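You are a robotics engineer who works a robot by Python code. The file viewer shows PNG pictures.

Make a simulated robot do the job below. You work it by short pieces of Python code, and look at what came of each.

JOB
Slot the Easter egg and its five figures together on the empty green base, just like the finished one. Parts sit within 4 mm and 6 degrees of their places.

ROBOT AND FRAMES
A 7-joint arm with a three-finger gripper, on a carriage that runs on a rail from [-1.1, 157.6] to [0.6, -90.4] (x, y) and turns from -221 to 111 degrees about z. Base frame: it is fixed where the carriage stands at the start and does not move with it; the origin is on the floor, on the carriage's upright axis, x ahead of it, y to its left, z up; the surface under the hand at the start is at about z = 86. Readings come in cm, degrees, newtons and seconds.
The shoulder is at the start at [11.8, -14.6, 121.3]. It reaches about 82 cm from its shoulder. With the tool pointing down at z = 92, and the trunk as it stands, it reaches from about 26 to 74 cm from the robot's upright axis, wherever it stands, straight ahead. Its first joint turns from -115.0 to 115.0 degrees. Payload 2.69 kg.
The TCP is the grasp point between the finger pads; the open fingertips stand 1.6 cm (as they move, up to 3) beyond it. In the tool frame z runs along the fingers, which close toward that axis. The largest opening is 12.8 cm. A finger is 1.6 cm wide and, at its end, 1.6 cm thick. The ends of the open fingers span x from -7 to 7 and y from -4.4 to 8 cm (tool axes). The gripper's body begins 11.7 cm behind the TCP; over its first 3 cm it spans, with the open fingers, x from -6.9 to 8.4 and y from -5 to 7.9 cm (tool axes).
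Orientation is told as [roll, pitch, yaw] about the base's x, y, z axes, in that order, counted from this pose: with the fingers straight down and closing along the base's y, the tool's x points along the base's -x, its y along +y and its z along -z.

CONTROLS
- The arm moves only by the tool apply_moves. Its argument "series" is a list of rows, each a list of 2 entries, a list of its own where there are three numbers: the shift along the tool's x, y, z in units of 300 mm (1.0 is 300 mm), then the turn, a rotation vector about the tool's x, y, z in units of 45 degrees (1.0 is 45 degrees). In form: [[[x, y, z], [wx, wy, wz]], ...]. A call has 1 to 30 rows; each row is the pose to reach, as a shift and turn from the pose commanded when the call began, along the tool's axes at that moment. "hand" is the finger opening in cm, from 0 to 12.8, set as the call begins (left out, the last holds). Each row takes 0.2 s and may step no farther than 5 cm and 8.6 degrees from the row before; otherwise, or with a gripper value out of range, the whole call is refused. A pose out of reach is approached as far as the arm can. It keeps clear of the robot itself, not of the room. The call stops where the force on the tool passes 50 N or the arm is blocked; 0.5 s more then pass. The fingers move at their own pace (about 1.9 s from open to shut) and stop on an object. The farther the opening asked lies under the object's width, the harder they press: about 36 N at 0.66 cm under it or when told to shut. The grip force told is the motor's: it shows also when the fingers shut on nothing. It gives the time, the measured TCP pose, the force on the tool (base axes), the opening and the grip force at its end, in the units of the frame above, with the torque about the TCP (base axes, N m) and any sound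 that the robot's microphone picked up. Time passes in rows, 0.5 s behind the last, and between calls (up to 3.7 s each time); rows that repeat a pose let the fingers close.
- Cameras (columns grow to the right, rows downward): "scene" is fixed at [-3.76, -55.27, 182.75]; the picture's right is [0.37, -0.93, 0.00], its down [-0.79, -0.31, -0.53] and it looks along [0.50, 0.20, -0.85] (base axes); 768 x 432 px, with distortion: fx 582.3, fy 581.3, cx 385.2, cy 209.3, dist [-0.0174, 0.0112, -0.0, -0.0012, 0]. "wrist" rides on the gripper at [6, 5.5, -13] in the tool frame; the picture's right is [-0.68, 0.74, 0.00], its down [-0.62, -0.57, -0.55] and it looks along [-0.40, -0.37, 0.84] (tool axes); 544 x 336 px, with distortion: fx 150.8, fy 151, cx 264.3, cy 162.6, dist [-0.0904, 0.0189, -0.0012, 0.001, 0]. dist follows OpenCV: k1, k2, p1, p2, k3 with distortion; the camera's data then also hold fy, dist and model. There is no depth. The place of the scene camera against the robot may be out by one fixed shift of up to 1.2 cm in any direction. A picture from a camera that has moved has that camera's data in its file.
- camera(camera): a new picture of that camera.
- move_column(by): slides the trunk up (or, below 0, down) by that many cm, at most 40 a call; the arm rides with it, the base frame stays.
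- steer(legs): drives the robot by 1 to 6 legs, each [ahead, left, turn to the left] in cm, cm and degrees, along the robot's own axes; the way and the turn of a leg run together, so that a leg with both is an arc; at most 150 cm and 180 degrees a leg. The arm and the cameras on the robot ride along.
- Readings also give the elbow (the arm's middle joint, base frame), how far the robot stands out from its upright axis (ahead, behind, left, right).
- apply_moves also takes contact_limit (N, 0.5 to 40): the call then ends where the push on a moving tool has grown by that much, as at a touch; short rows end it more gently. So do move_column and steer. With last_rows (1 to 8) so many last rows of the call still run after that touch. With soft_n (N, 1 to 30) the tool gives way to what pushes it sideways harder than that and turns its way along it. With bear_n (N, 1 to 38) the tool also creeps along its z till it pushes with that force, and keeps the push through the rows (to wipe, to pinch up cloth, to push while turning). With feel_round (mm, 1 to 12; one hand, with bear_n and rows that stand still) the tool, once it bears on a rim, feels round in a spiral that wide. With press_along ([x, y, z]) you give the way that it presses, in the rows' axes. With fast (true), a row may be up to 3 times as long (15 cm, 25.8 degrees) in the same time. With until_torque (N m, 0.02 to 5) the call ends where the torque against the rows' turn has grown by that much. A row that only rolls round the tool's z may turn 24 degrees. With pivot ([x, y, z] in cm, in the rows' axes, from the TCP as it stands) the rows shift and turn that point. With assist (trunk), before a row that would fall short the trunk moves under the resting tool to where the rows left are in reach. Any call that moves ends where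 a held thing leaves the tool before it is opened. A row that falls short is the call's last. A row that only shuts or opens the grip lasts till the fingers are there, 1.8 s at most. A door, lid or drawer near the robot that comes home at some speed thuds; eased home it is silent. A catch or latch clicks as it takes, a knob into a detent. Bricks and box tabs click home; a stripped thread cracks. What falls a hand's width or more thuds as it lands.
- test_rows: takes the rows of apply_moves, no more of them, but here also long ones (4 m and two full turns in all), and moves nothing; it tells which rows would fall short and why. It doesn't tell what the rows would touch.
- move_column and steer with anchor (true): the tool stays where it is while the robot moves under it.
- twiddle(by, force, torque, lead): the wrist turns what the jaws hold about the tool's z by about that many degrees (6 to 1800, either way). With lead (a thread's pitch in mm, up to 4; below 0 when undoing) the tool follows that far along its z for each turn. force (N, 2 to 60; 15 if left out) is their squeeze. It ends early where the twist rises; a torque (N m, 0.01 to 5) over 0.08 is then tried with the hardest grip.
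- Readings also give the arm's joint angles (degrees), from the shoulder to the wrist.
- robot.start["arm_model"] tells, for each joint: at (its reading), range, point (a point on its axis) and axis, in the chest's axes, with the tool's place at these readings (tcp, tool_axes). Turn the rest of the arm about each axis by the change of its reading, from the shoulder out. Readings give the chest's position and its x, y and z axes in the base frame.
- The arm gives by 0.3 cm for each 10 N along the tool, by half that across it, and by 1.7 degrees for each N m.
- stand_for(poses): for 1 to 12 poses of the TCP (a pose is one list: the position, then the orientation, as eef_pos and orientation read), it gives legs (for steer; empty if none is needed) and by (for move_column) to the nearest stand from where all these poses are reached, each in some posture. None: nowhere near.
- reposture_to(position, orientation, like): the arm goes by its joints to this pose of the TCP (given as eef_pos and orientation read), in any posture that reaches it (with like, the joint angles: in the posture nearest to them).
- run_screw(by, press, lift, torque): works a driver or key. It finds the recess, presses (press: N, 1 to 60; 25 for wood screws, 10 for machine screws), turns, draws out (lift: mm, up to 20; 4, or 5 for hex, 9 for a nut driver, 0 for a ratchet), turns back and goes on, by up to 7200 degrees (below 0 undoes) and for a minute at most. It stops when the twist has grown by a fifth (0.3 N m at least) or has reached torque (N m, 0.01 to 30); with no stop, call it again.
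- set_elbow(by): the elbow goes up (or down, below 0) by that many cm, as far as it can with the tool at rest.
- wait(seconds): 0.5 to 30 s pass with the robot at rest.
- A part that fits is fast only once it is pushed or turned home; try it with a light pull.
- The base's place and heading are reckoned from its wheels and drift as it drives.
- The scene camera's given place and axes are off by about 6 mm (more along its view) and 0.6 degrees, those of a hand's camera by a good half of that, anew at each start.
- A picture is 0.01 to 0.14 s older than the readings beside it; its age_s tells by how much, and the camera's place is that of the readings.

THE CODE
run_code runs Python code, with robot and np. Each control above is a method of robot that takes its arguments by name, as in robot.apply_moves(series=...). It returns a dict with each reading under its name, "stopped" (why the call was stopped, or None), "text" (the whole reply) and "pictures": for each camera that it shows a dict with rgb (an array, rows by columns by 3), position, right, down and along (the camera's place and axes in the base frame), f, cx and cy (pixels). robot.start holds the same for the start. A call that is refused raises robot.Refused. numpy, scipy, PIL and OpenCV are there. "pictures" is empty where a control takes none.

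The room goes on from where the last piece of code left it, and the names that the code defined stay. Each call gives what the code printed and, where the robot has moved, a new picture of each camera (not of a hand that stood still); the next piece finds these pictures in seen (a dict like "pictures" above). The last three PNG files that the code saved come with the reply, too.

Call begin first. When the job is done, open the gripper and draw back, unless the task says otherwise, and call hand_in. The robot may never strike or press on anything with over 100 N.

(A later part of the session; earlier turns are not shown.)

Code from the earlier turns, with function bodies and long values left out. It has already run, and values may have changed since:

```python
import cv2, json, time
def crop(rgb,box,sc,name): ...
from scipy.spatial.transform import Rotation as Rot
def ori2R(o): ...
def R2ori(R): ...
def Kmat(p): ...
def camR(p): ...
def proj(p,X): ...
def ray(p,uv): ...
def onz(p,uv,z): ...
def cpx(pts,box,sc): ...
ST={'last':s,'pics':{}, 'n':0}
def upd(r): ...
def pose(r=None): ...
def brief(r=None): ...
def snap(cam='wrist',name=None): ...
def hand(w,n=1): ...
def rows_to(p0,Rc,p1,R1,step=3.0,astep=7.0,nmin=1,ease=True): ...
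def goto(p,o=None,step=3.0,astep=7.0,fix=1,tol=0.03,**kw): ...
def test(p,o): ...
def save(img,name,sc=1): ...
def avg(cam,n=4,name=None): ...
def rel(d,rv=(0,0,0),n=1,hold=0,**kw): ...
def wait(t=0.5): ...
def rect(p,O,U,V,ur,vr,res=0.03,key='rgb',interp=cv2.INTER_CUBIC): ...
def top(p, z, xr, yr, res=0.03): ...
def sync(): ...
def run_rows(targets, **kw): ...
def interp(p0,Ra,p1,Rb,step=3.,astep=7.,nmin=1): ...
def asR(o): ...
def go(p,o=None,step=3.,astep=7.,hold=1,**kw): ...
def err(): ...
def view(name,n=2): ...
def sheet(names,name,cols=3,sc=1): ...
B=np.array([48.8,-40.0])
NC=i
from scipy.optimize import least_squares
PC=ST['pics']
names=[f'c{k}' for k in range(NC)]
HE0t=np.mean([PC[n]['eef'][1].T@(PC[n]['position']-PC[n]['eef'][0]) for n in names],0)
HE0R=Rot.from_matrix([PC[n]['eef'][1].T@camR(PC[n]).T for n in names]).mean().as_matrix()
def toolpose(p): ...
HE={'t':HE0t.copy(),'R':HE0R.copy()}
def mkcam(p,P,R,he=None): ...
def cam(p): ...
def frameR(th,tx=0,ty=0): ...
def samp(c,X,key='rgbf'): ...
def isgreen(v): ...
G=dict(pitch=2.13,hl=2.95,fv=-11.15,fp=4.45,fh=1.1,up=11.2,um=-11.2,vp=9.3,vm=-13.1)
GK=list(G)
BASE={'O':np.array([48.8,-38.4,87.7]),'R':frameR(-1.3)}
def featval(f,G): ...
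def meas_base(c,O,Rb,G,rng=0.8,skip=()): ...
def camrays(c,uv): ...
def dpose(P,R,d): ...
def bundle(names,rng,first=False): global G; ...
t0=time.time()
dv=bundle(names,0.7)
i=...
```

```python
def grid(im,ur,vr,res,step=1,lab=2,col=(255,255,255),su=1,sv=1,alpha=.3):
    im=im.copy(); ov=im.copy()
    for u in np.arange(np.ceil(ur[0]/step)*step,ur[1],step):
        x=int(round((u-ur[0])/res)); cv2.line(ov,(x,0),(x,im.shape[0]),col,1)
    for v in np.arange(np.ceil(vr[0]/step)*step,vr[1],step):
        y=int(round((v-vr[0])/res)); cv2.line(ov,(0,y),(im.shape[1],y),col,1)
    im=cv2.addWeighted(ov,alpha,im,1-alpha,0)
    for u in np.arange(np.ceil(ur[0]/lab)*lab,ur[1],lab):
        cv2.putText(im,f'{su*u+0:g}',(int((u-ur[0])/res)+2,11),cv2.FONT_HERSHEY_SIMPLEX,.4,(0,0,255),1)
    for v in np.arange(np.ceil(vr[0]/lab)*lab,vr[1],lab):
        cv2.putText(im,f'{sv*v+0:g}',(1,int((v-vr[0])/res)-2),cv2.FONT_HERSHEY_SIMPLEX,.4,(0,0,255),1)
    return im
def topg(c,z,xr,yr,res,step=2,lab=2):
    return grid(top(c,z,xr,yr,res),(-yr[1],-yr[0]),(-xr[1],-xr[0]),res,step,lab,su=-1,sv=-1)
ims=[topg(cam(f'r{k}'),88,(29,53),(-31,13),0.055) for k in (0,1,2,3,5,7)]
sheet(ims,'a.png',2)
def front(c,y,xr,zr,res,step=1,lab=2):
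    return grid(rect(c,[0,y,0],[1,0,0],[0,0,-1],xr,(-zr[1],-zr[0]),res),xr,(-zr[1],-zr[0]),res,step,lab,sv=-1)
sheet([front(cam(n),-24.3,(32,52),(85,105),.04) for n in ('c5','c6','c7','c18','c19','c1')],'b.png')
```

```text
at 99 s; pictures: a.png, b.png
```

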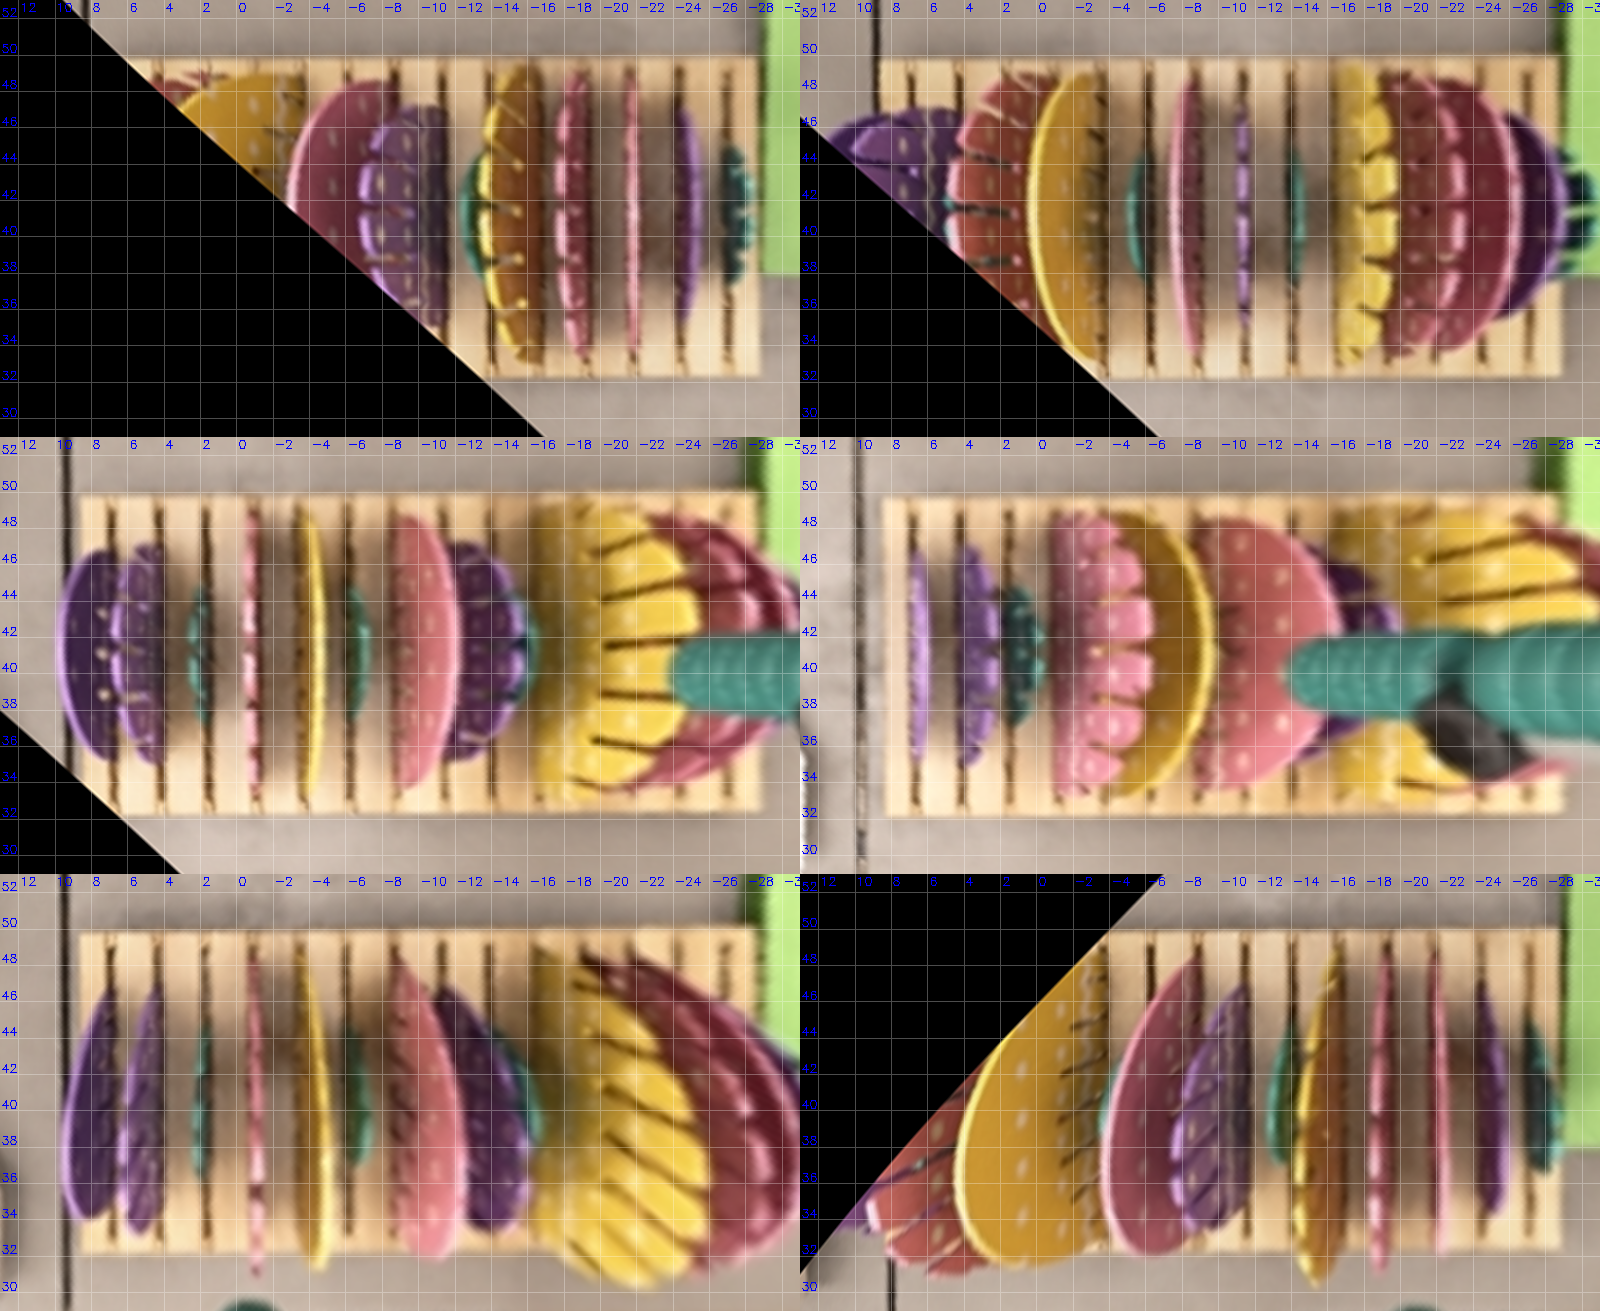

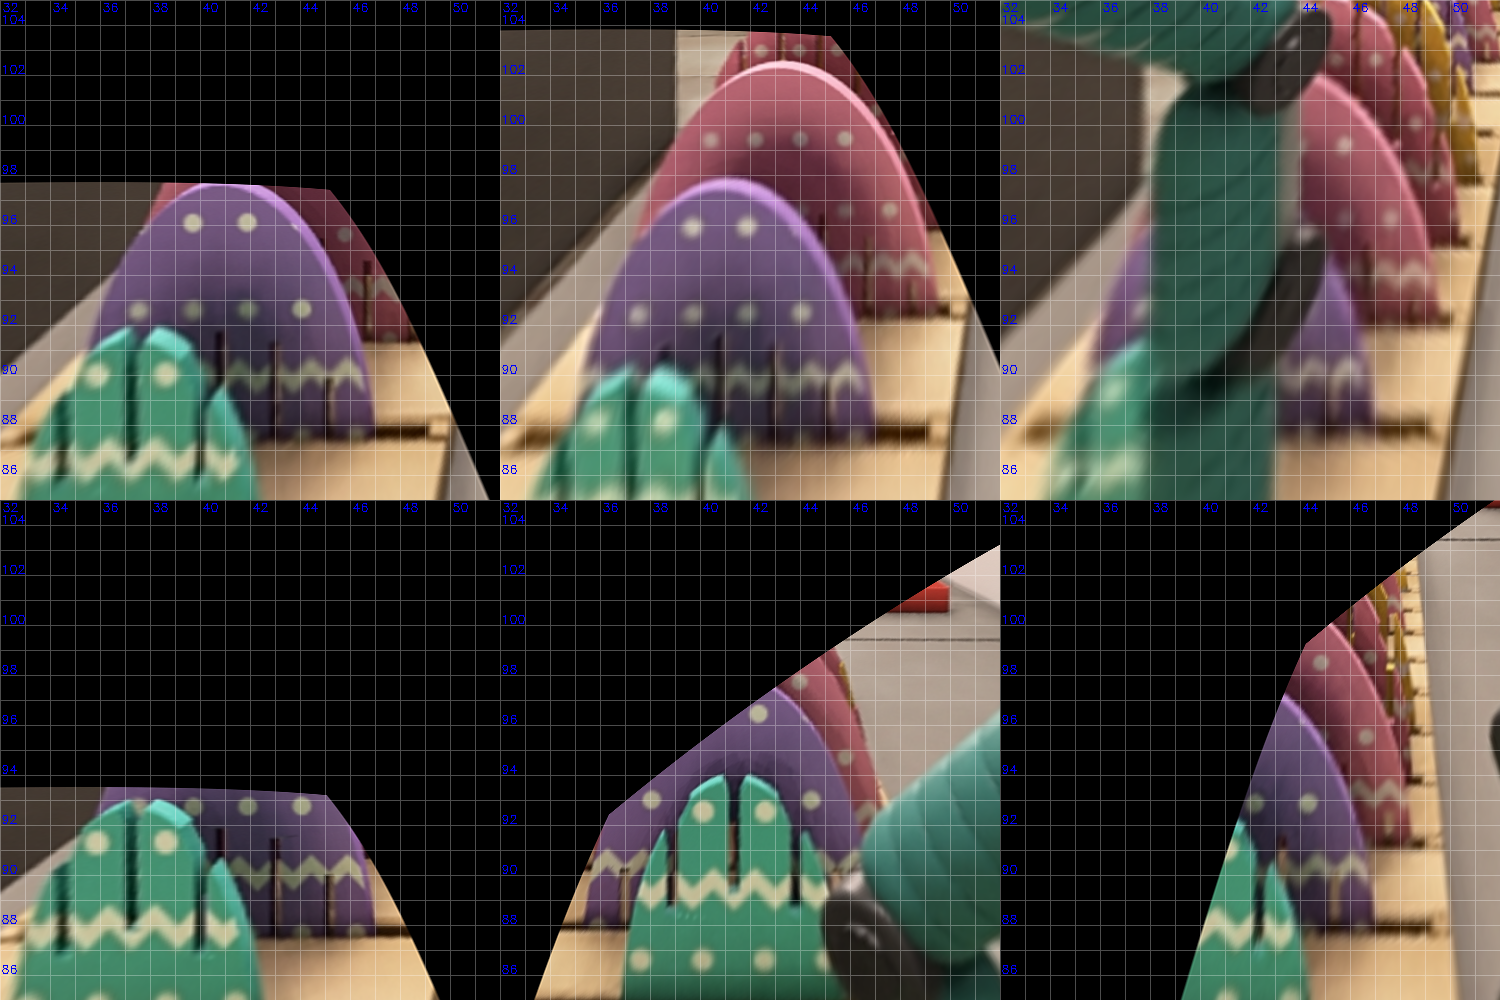

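```python
def toolcam(p):
    return mkcam(p,np.zeros(3),np.eye(3))
ims=[]
for n in ('g0','g1.5','g3'):
    c=toolcam(PC[n])
    for az in (330,90):
        U=[np.cos(np.radians(az)),np.sin(np.radians(az)),0]
        ims.append(grid(rect(c,[0,0,0],U,[0,0,1],(-2,6),(-11,5),.02),(-2,6),(-11,5),.02,1,1))
sheet(ims[:4],'a.png',4)
ims=[]
for n in ('gs0','gs1.5','gs3','gs6'):
    c=PC[n]; P,R=c['eef']
    ims.append(cv2.resize(c['rgb'][95:185,235:315],None,fx=5,fy=5,interpolation=cv2.INTER_CUBIC))
sheet(ims,'b.png',4)
```

```text
at 99 s; pictures: a.png, b.png
```

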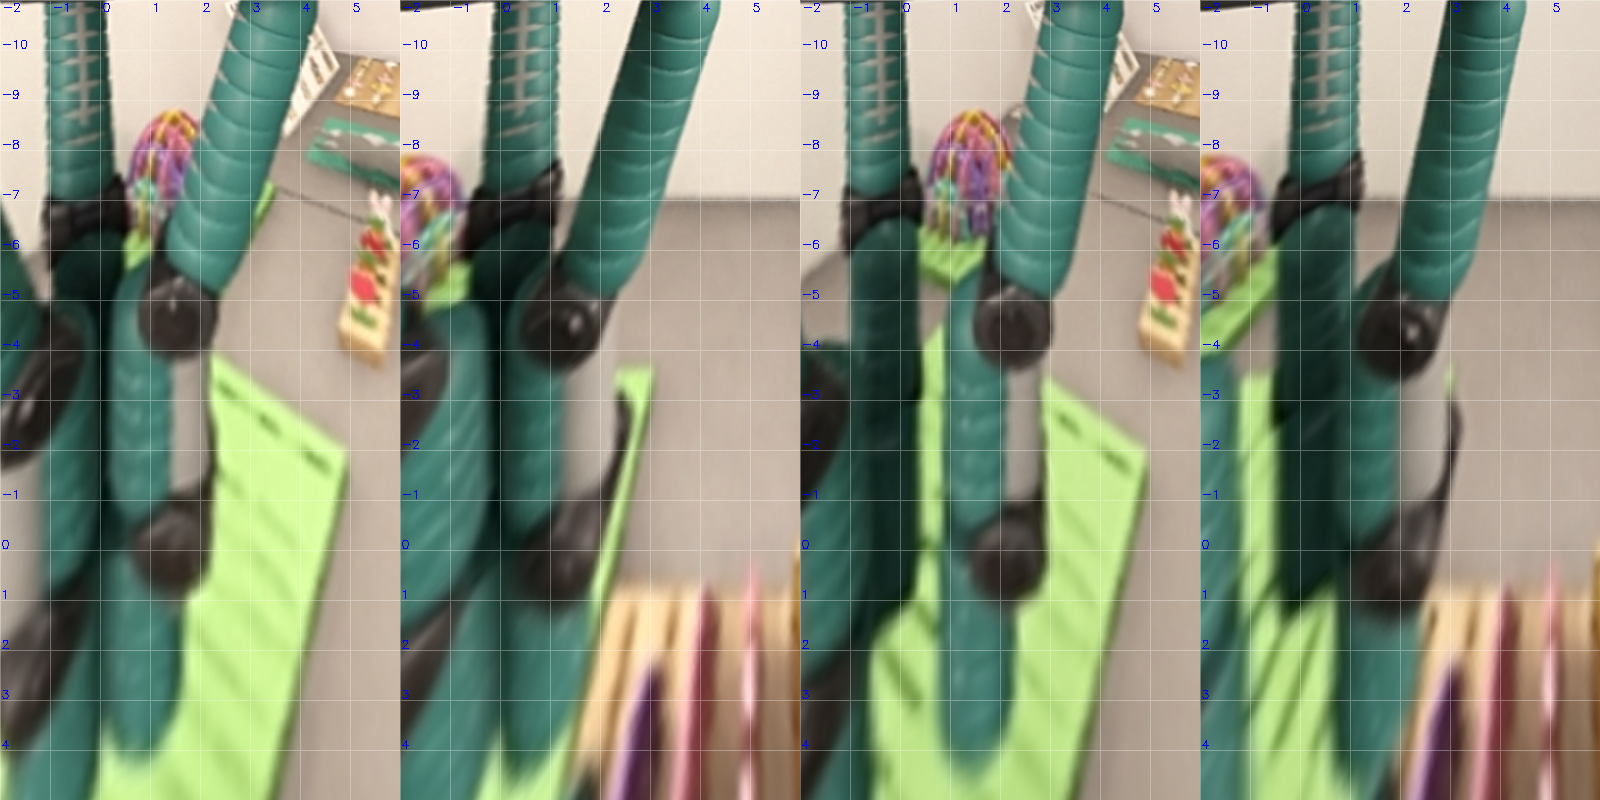

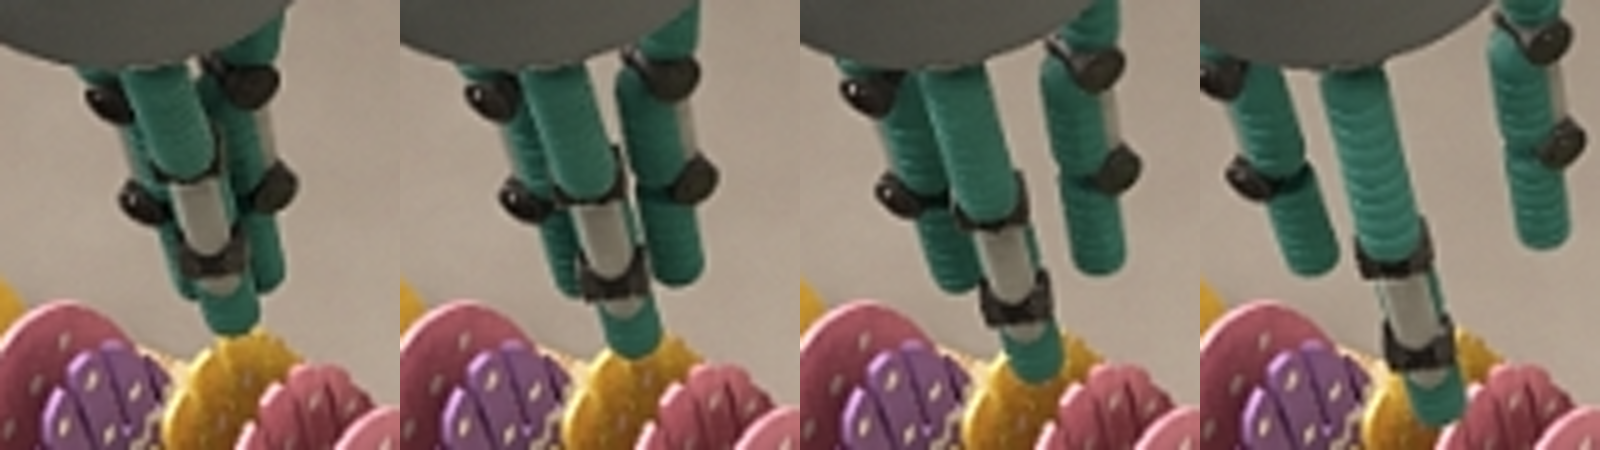

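```python
go([48,-38,114],[0,0,-45])
i=0
for pos,o in [([56,-50,108],[0,0,0]),([62,-58,112],[-12,-14,0]),([62,-58,112],[12,-14,-90]),([60,-56,110],[20,14,-170]),([54,-62,104],[0,-10,45])]:
    t=test(pos,o); print(i,t[:200]); i+=1
```

```text
0 every row is in reach
1 every row is in reach
2 every row is in reach
3 every row is in reach
4 every row is in reach
at 102 s; pictures: scene, wrist
```

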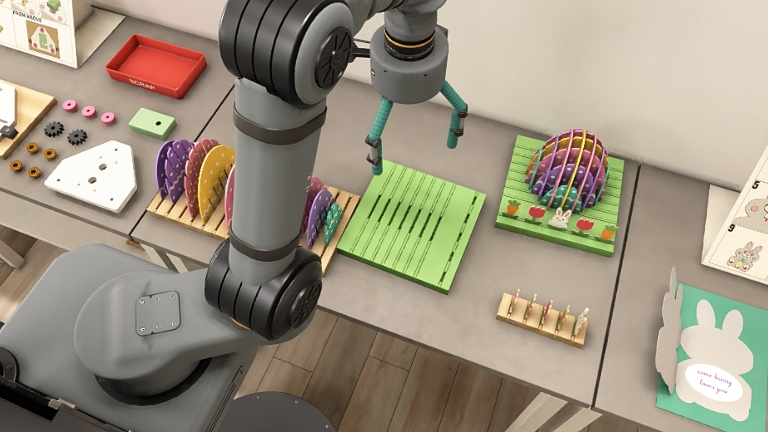

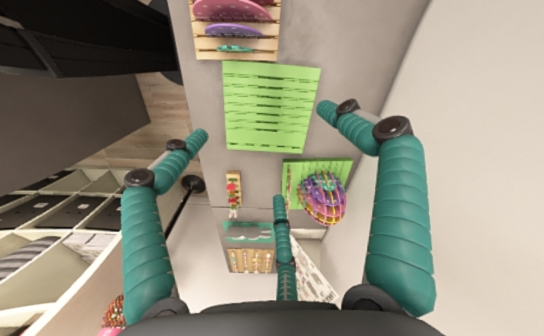

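```python
i=0
for pos,o in [([58,-53,109],[0,0,0]),([65,-61,111],[-12,-14,0]),([65,-61,111],[12,-14,-90]),([64,-60,112],[10,10,-170])]:
    t=test(pos,o)
    if 'every row' not in t: print(i,t); continue
    go(pos,o,hold=2); view(f'm{i}'); print(i,err(),ST['last']['joint angles'],ST['last']['chest position']); i+=1
sheet([f'm{k}' for k in range(i)],'a.png',2,1.5)
sheet([topg(cam(f'm{k}'),88,(53,83),(-80,-50),0.04,100,2) for k in range(i)],'b.png',2)
```

```text
0 [-0.03  0.1  -0.28 -0.    0.1   0.1 ] [50.8, -24.7, 46.9, 60.6, -25.1, 86.2, -51.3] [0.14, -20.08, 123.18]
1 [-0.04 -0.07 -0.2  -0.19 -0.1  -0.25] [53.0, -25.2, 51.5, 49.8, -24.7, 71.5, -44.2] [0.25, -20.15, 123.32]
2 [-0.01 -0.07  0.05 -0.2  -0.1  -0.18] [48.0, -20.1, 50.7, 50.8, -27.5, 72.1, 43.4] [0.16, -20.24, 123.36]
3 [ 0.1  -0.06 -0.06 -0.39 -0.07 -0.27] [43.8, -12.5, 50.6, 47.2, -24.5, 80.4, 117.3] [0.21, -20.24, 123.39]
at 111 s; pictures: scene, wrist, a.png, b.png
```

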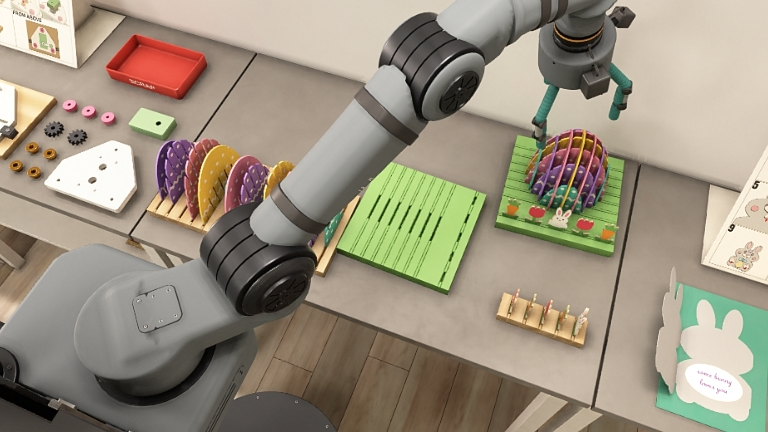

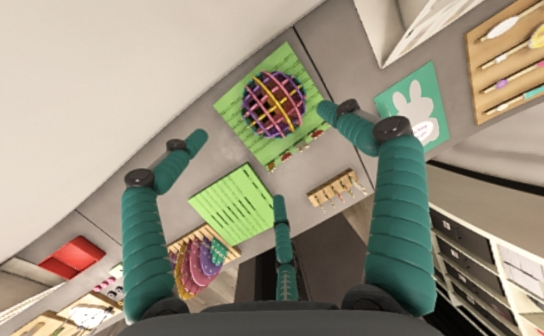

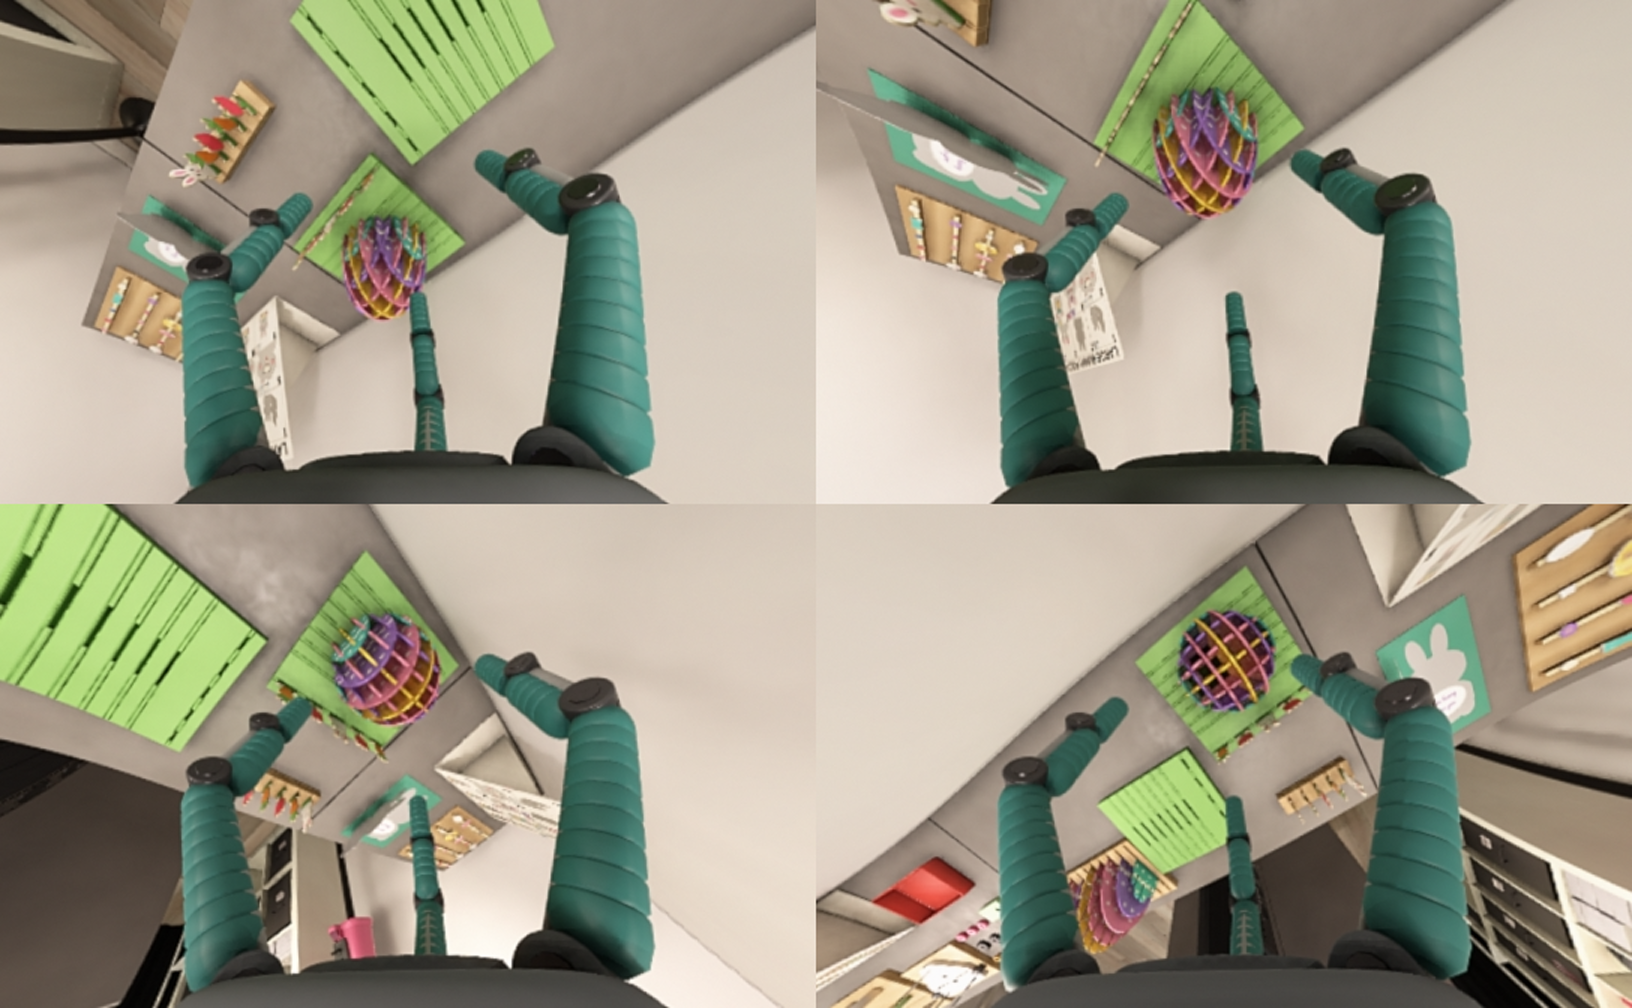

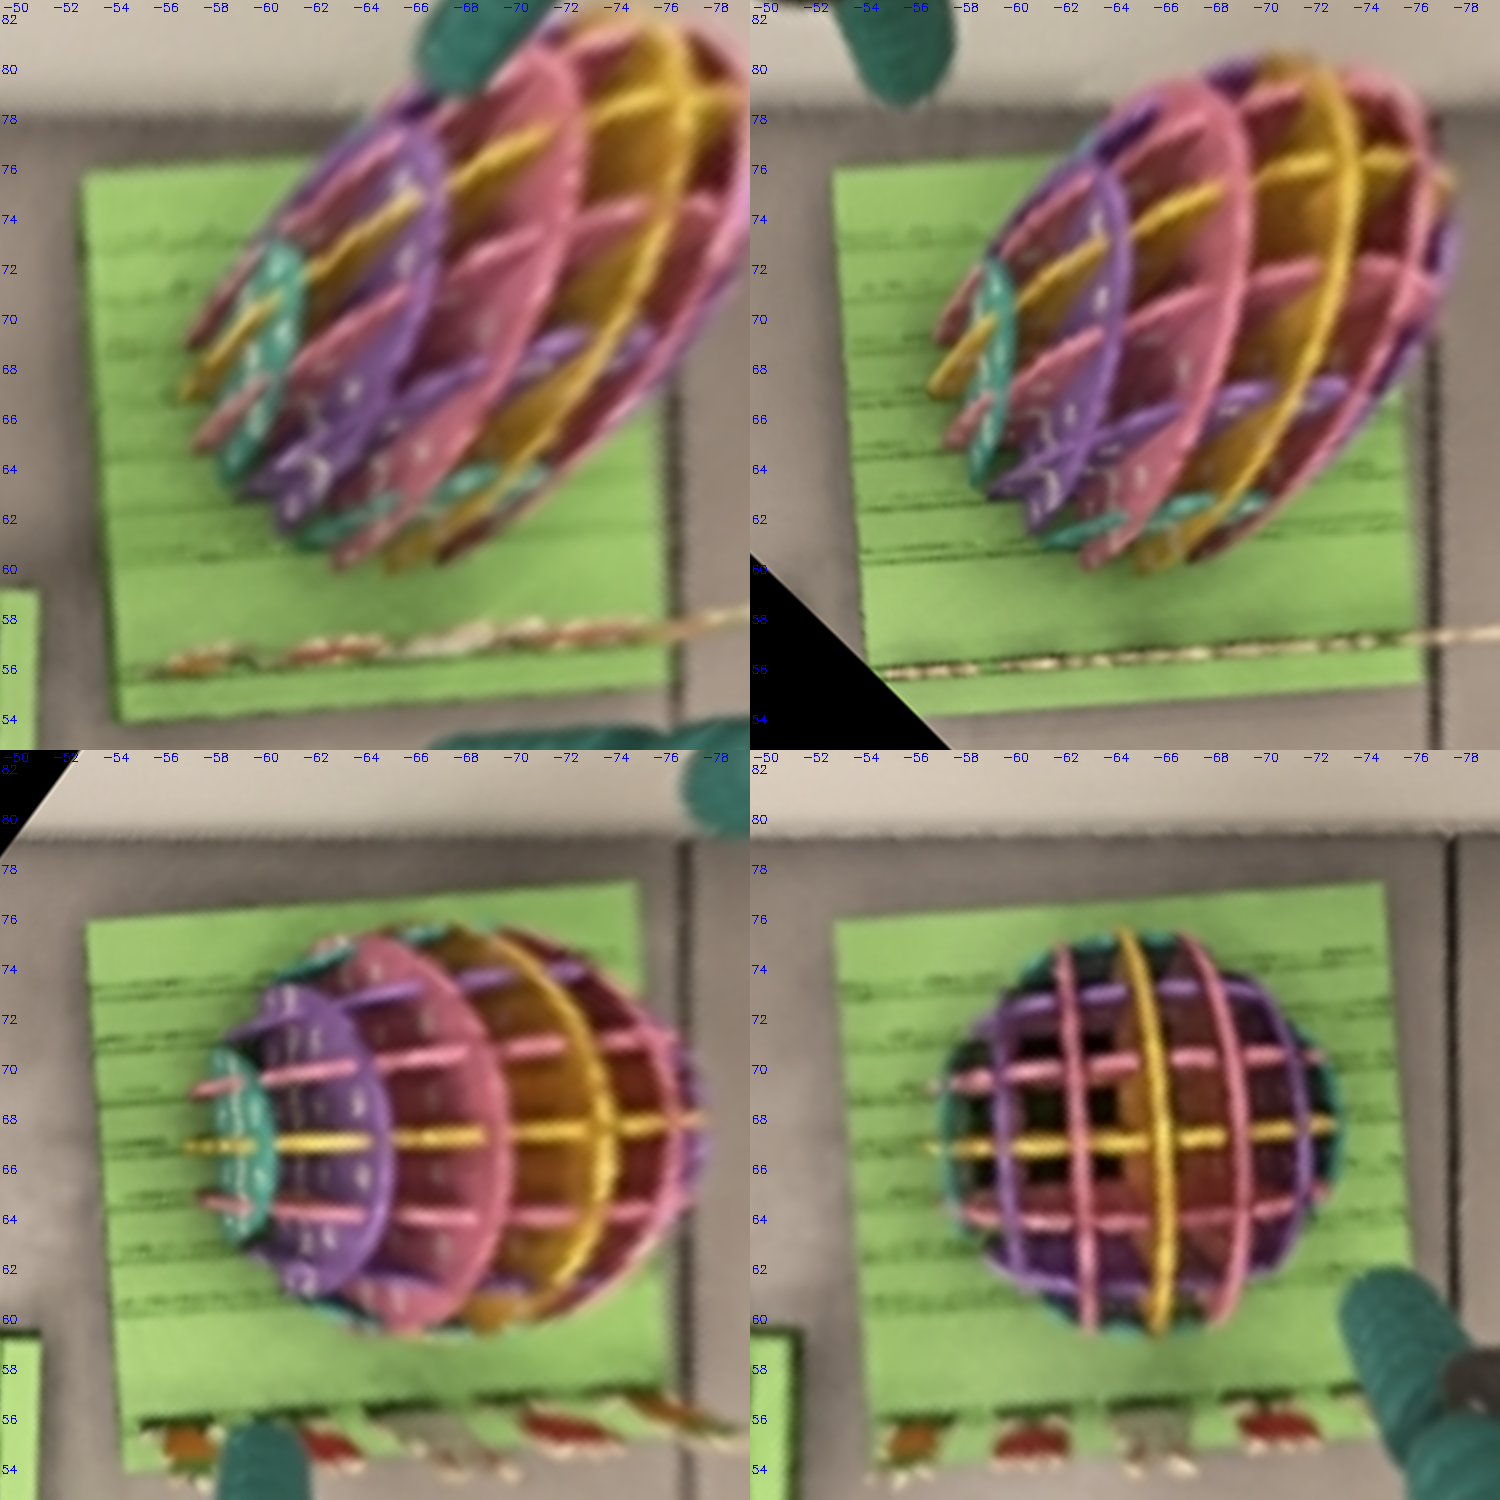

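```python
go([52,-58,112],[0,0,-45],hold=0)
i=0
for pos,o in [([50,-62,101],[0,0,45]),([45,-64,102],[0,0,0]),([45,-70,102],[0,0,0]),([41,-58,101],[0,0,-45]),([39,-62,102],[0,0,-90]),([39,-68,102],[0,0,-135]),([39,-72,102],[0,0,-180]),([39,-72,102],[0,0,-225])]:
    t=test(pos,o)
    if 'every row' not in t: print(i,t); continue
    if i==0: go([48,-60,110],o,hold=0)
    go(pos,o,hold=2); view(f'f{i}'); print(i,err(),ST['last']['joint angles'],ST['last']['chest position']); i+=1
sheet([f'f{k}' for k in range(i)],'a.png',3,1)
```

```text
0 [-0.11 -0.07  0.04 -0.21 -0.21 -0.  ] [69.2, -33.8, 52.5, 68.2, -19.3, 69.3, -99.4] [0.19, -20.03, 123.18]
1 [-0.11 -0.19 -0.11 -0.2   0.   -0.3 ] [72.4, -32.1, 46.8, 77.8, -17.7, 64.6, -57.6] [0.22, -20.06, 123.18]
2 [-0.1  -0.24  0.   -0.3  -0.2  -0.  ] [68.2, -21.2, 55.3, 59.7, -21.7, 76.5, -68.4] [0.22, -20.08, 123.18]
3 [-0.22 -0.18 -0.08 -0.57  0.14 -0.1 ] [78.1, -42.6, 37.6, 100.2, -13.4, 48.9, -2.6] [0.21, -20.08, 123.23]
4 [-0.05 -0.07 -0.11 -0.3   0.2   0.1 ] [75.8, -33.4, 37.5, 97.5, -14.2, 52.3, 34.1] [0.23, -20.04, 123.23]
5 [-0.05 -0.02 -0.05  0.07  0.35 -0.2 ] [73.3, -24.3, 44.7, 82.6, -16.9, 61.8, 69.7] [0.22, -20.13, 123.27]
6 [-0.03  0.09 -0.02 -0.3   0.   -0.1 ] [67.5, -13.3, 49.8, 71.7, -18.9, 68.5, 107.1] [0.18, -20.11, 123.27]
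7 [-0.02  0.01 -0.01 -0.21 -0.07 -0.  ] [64.3, -8.9, 49.4, 72.4, -18.8, 68.0, 151.0] [0.17, -20.13, 123.22]
at 133 s; pictures: scene, wrist, a.png
```

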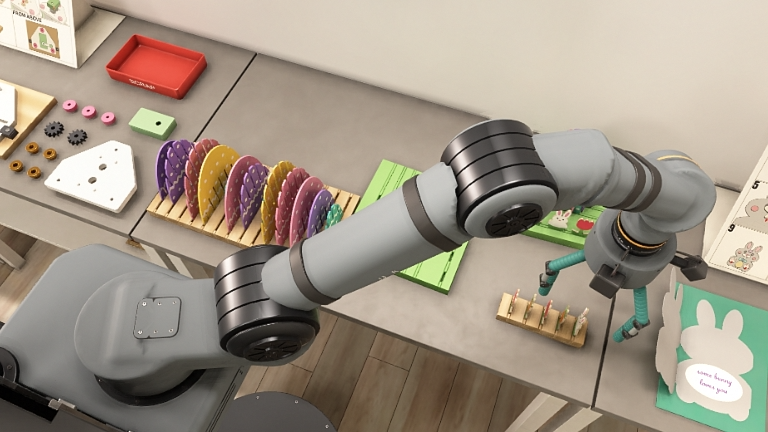

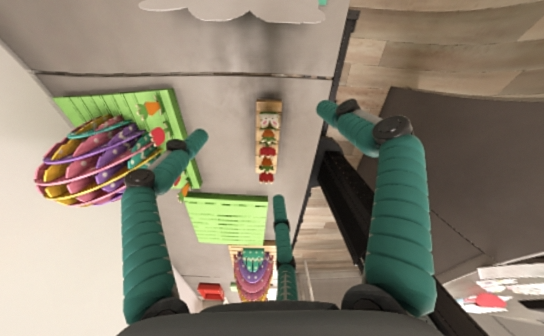

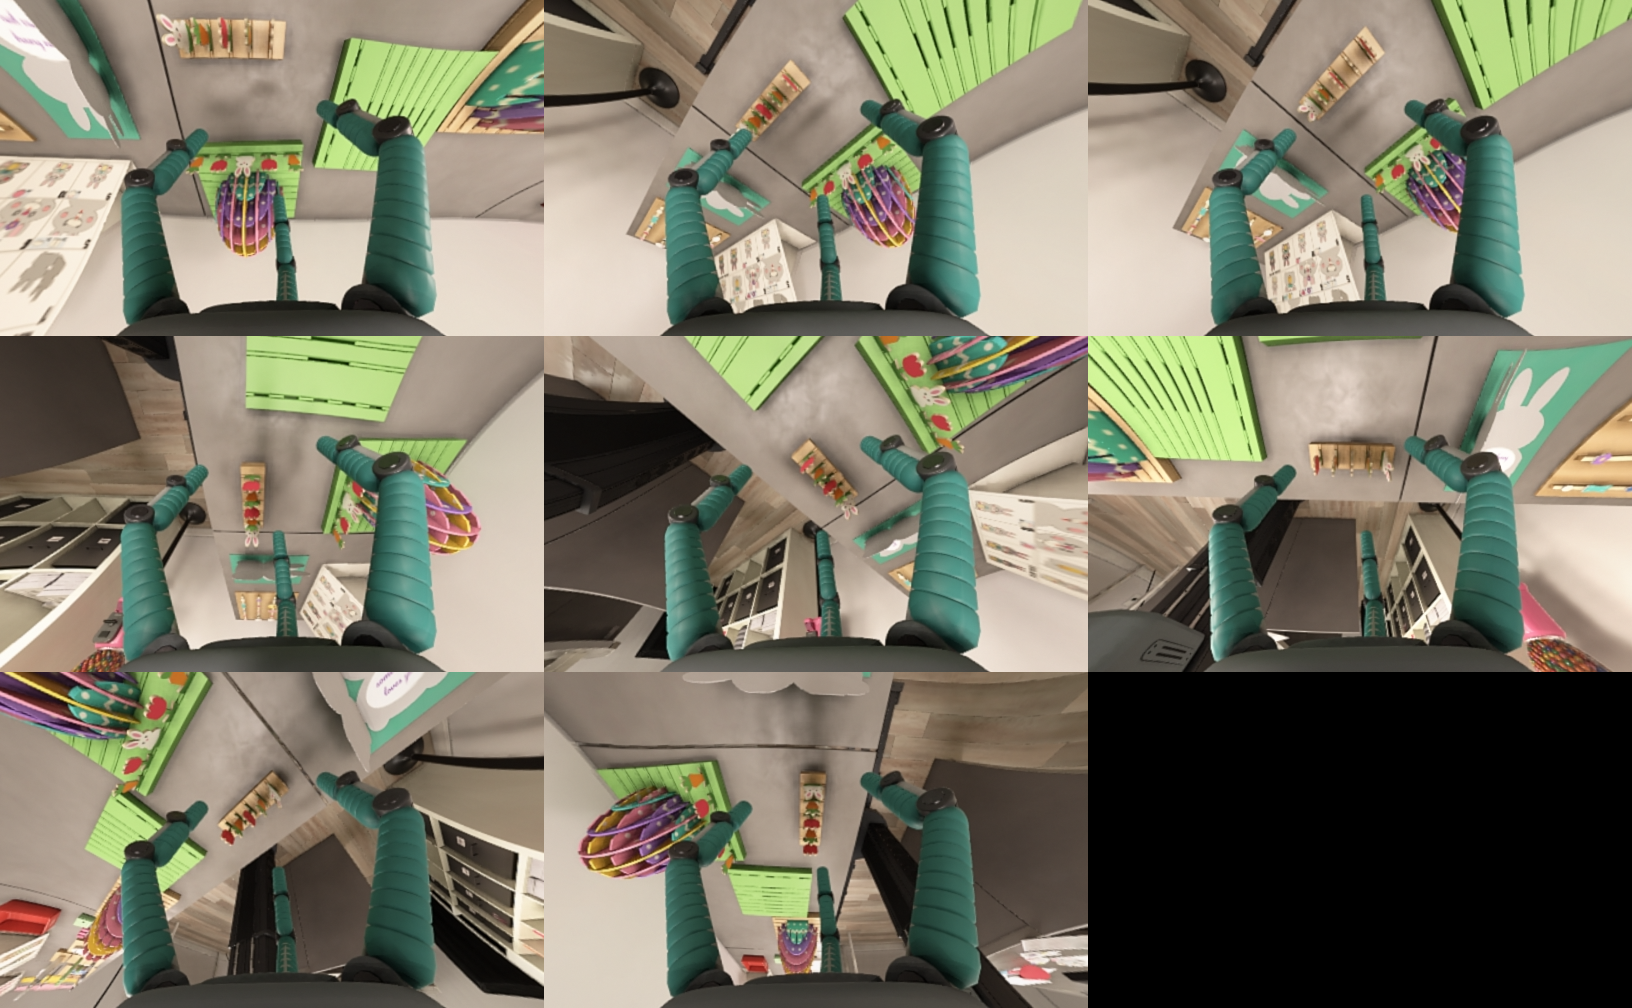

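```python
sheet([topg(cam(f'f{k}'),87.8,(33,45),(-78,-56),0.04,1,2) for k in range(8)],'a.png',3)
# model front
MO=np.array([67.2,-64.3,88.0]); th=94.0-180
MB={'O':MO,'R':frameR(-86.0+0)}
def frontF(c,O,U,ur,zr,res,step=1,lab=2):
    return grid(rect(c,[O[0],O[1],0],U,[0,0,-1],ur,(-zr[1],-zr[0]),res),ur,(-zr[1],-zr[0]),res,step,lab,sv=-1,alpha=.2)
def fitpose(c,O,Rb,skip=(),it=(1.2,.7)):
    # planar pose of a base seen from a known camera
    O=O.copy(); e=Rot.from_matrix(Rb).as_euler('xyz',degrees=True)
    cs=c if isinstance(c,list) else [c]
    for rng in it:
        D=[]
        for c in cs:
            m=meas_base(c,O,Rb,G,rng,skip)
            if m: D.append((c,m,ray(c,np.array([x[2] for x in m]))))
        def res(x):
            R=frameR(x[3],e[0],e[1]); rr=[]
            for c,m,rays in D:
                C=R.T@(c['position']-x[:3]); dr=rays@R; L=C+dr*(-C[2]/dr[:,2])[:,None]
                rr.append((L[np.arange(len(L)),[k[1] for k in m]]-np.array([featval(k[0],G) for k in m]))/.04)
            return np.concatenate(rr)
        sol=least_squares(res,np.r_[O,e[2]],loss='soft_l1'); O=sol.x[:3]; e[2]=sol.x[3]; Rb=frameR(e[2],e[0],e[1])
    return O,Rb,e[2],len(sol.fun),np.std(sol.fun)
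O,Rb,th,n,sd=fitpose([cam(f'm{k}') for k in range(4)],MO,frameR(-86),skip=(-3,-2,-1,0,1,2,3,'fig')); print(O,th,n,sd)
MB={'O':O,'R':Rb}
Of=O+Rb@np.array([0,G['fv']-.17,0])
sheet([frontF(cam(n),Of,Rb[:,0],(-12,12),(86,96),.03) for n in ('f0','f1','f4','f6','f7','m3')],'b.png',2)
sheet([front(cam(n),y,(34,44),(86,97),.025) for n,y in (('f3',-61.3),('c17',-61.3),('c12',-61.3),('c19',-61.3),('f7',-73.3),('f6',-73.3),('f0',-73.0),('f3',-73.0))],'c.png',4)
```

```text
[ 67.75 -64.94  87.98] -85.97254746389751 124 1.8179374546492844
at 133 s; pictures: a.png, b.png, c.png
```

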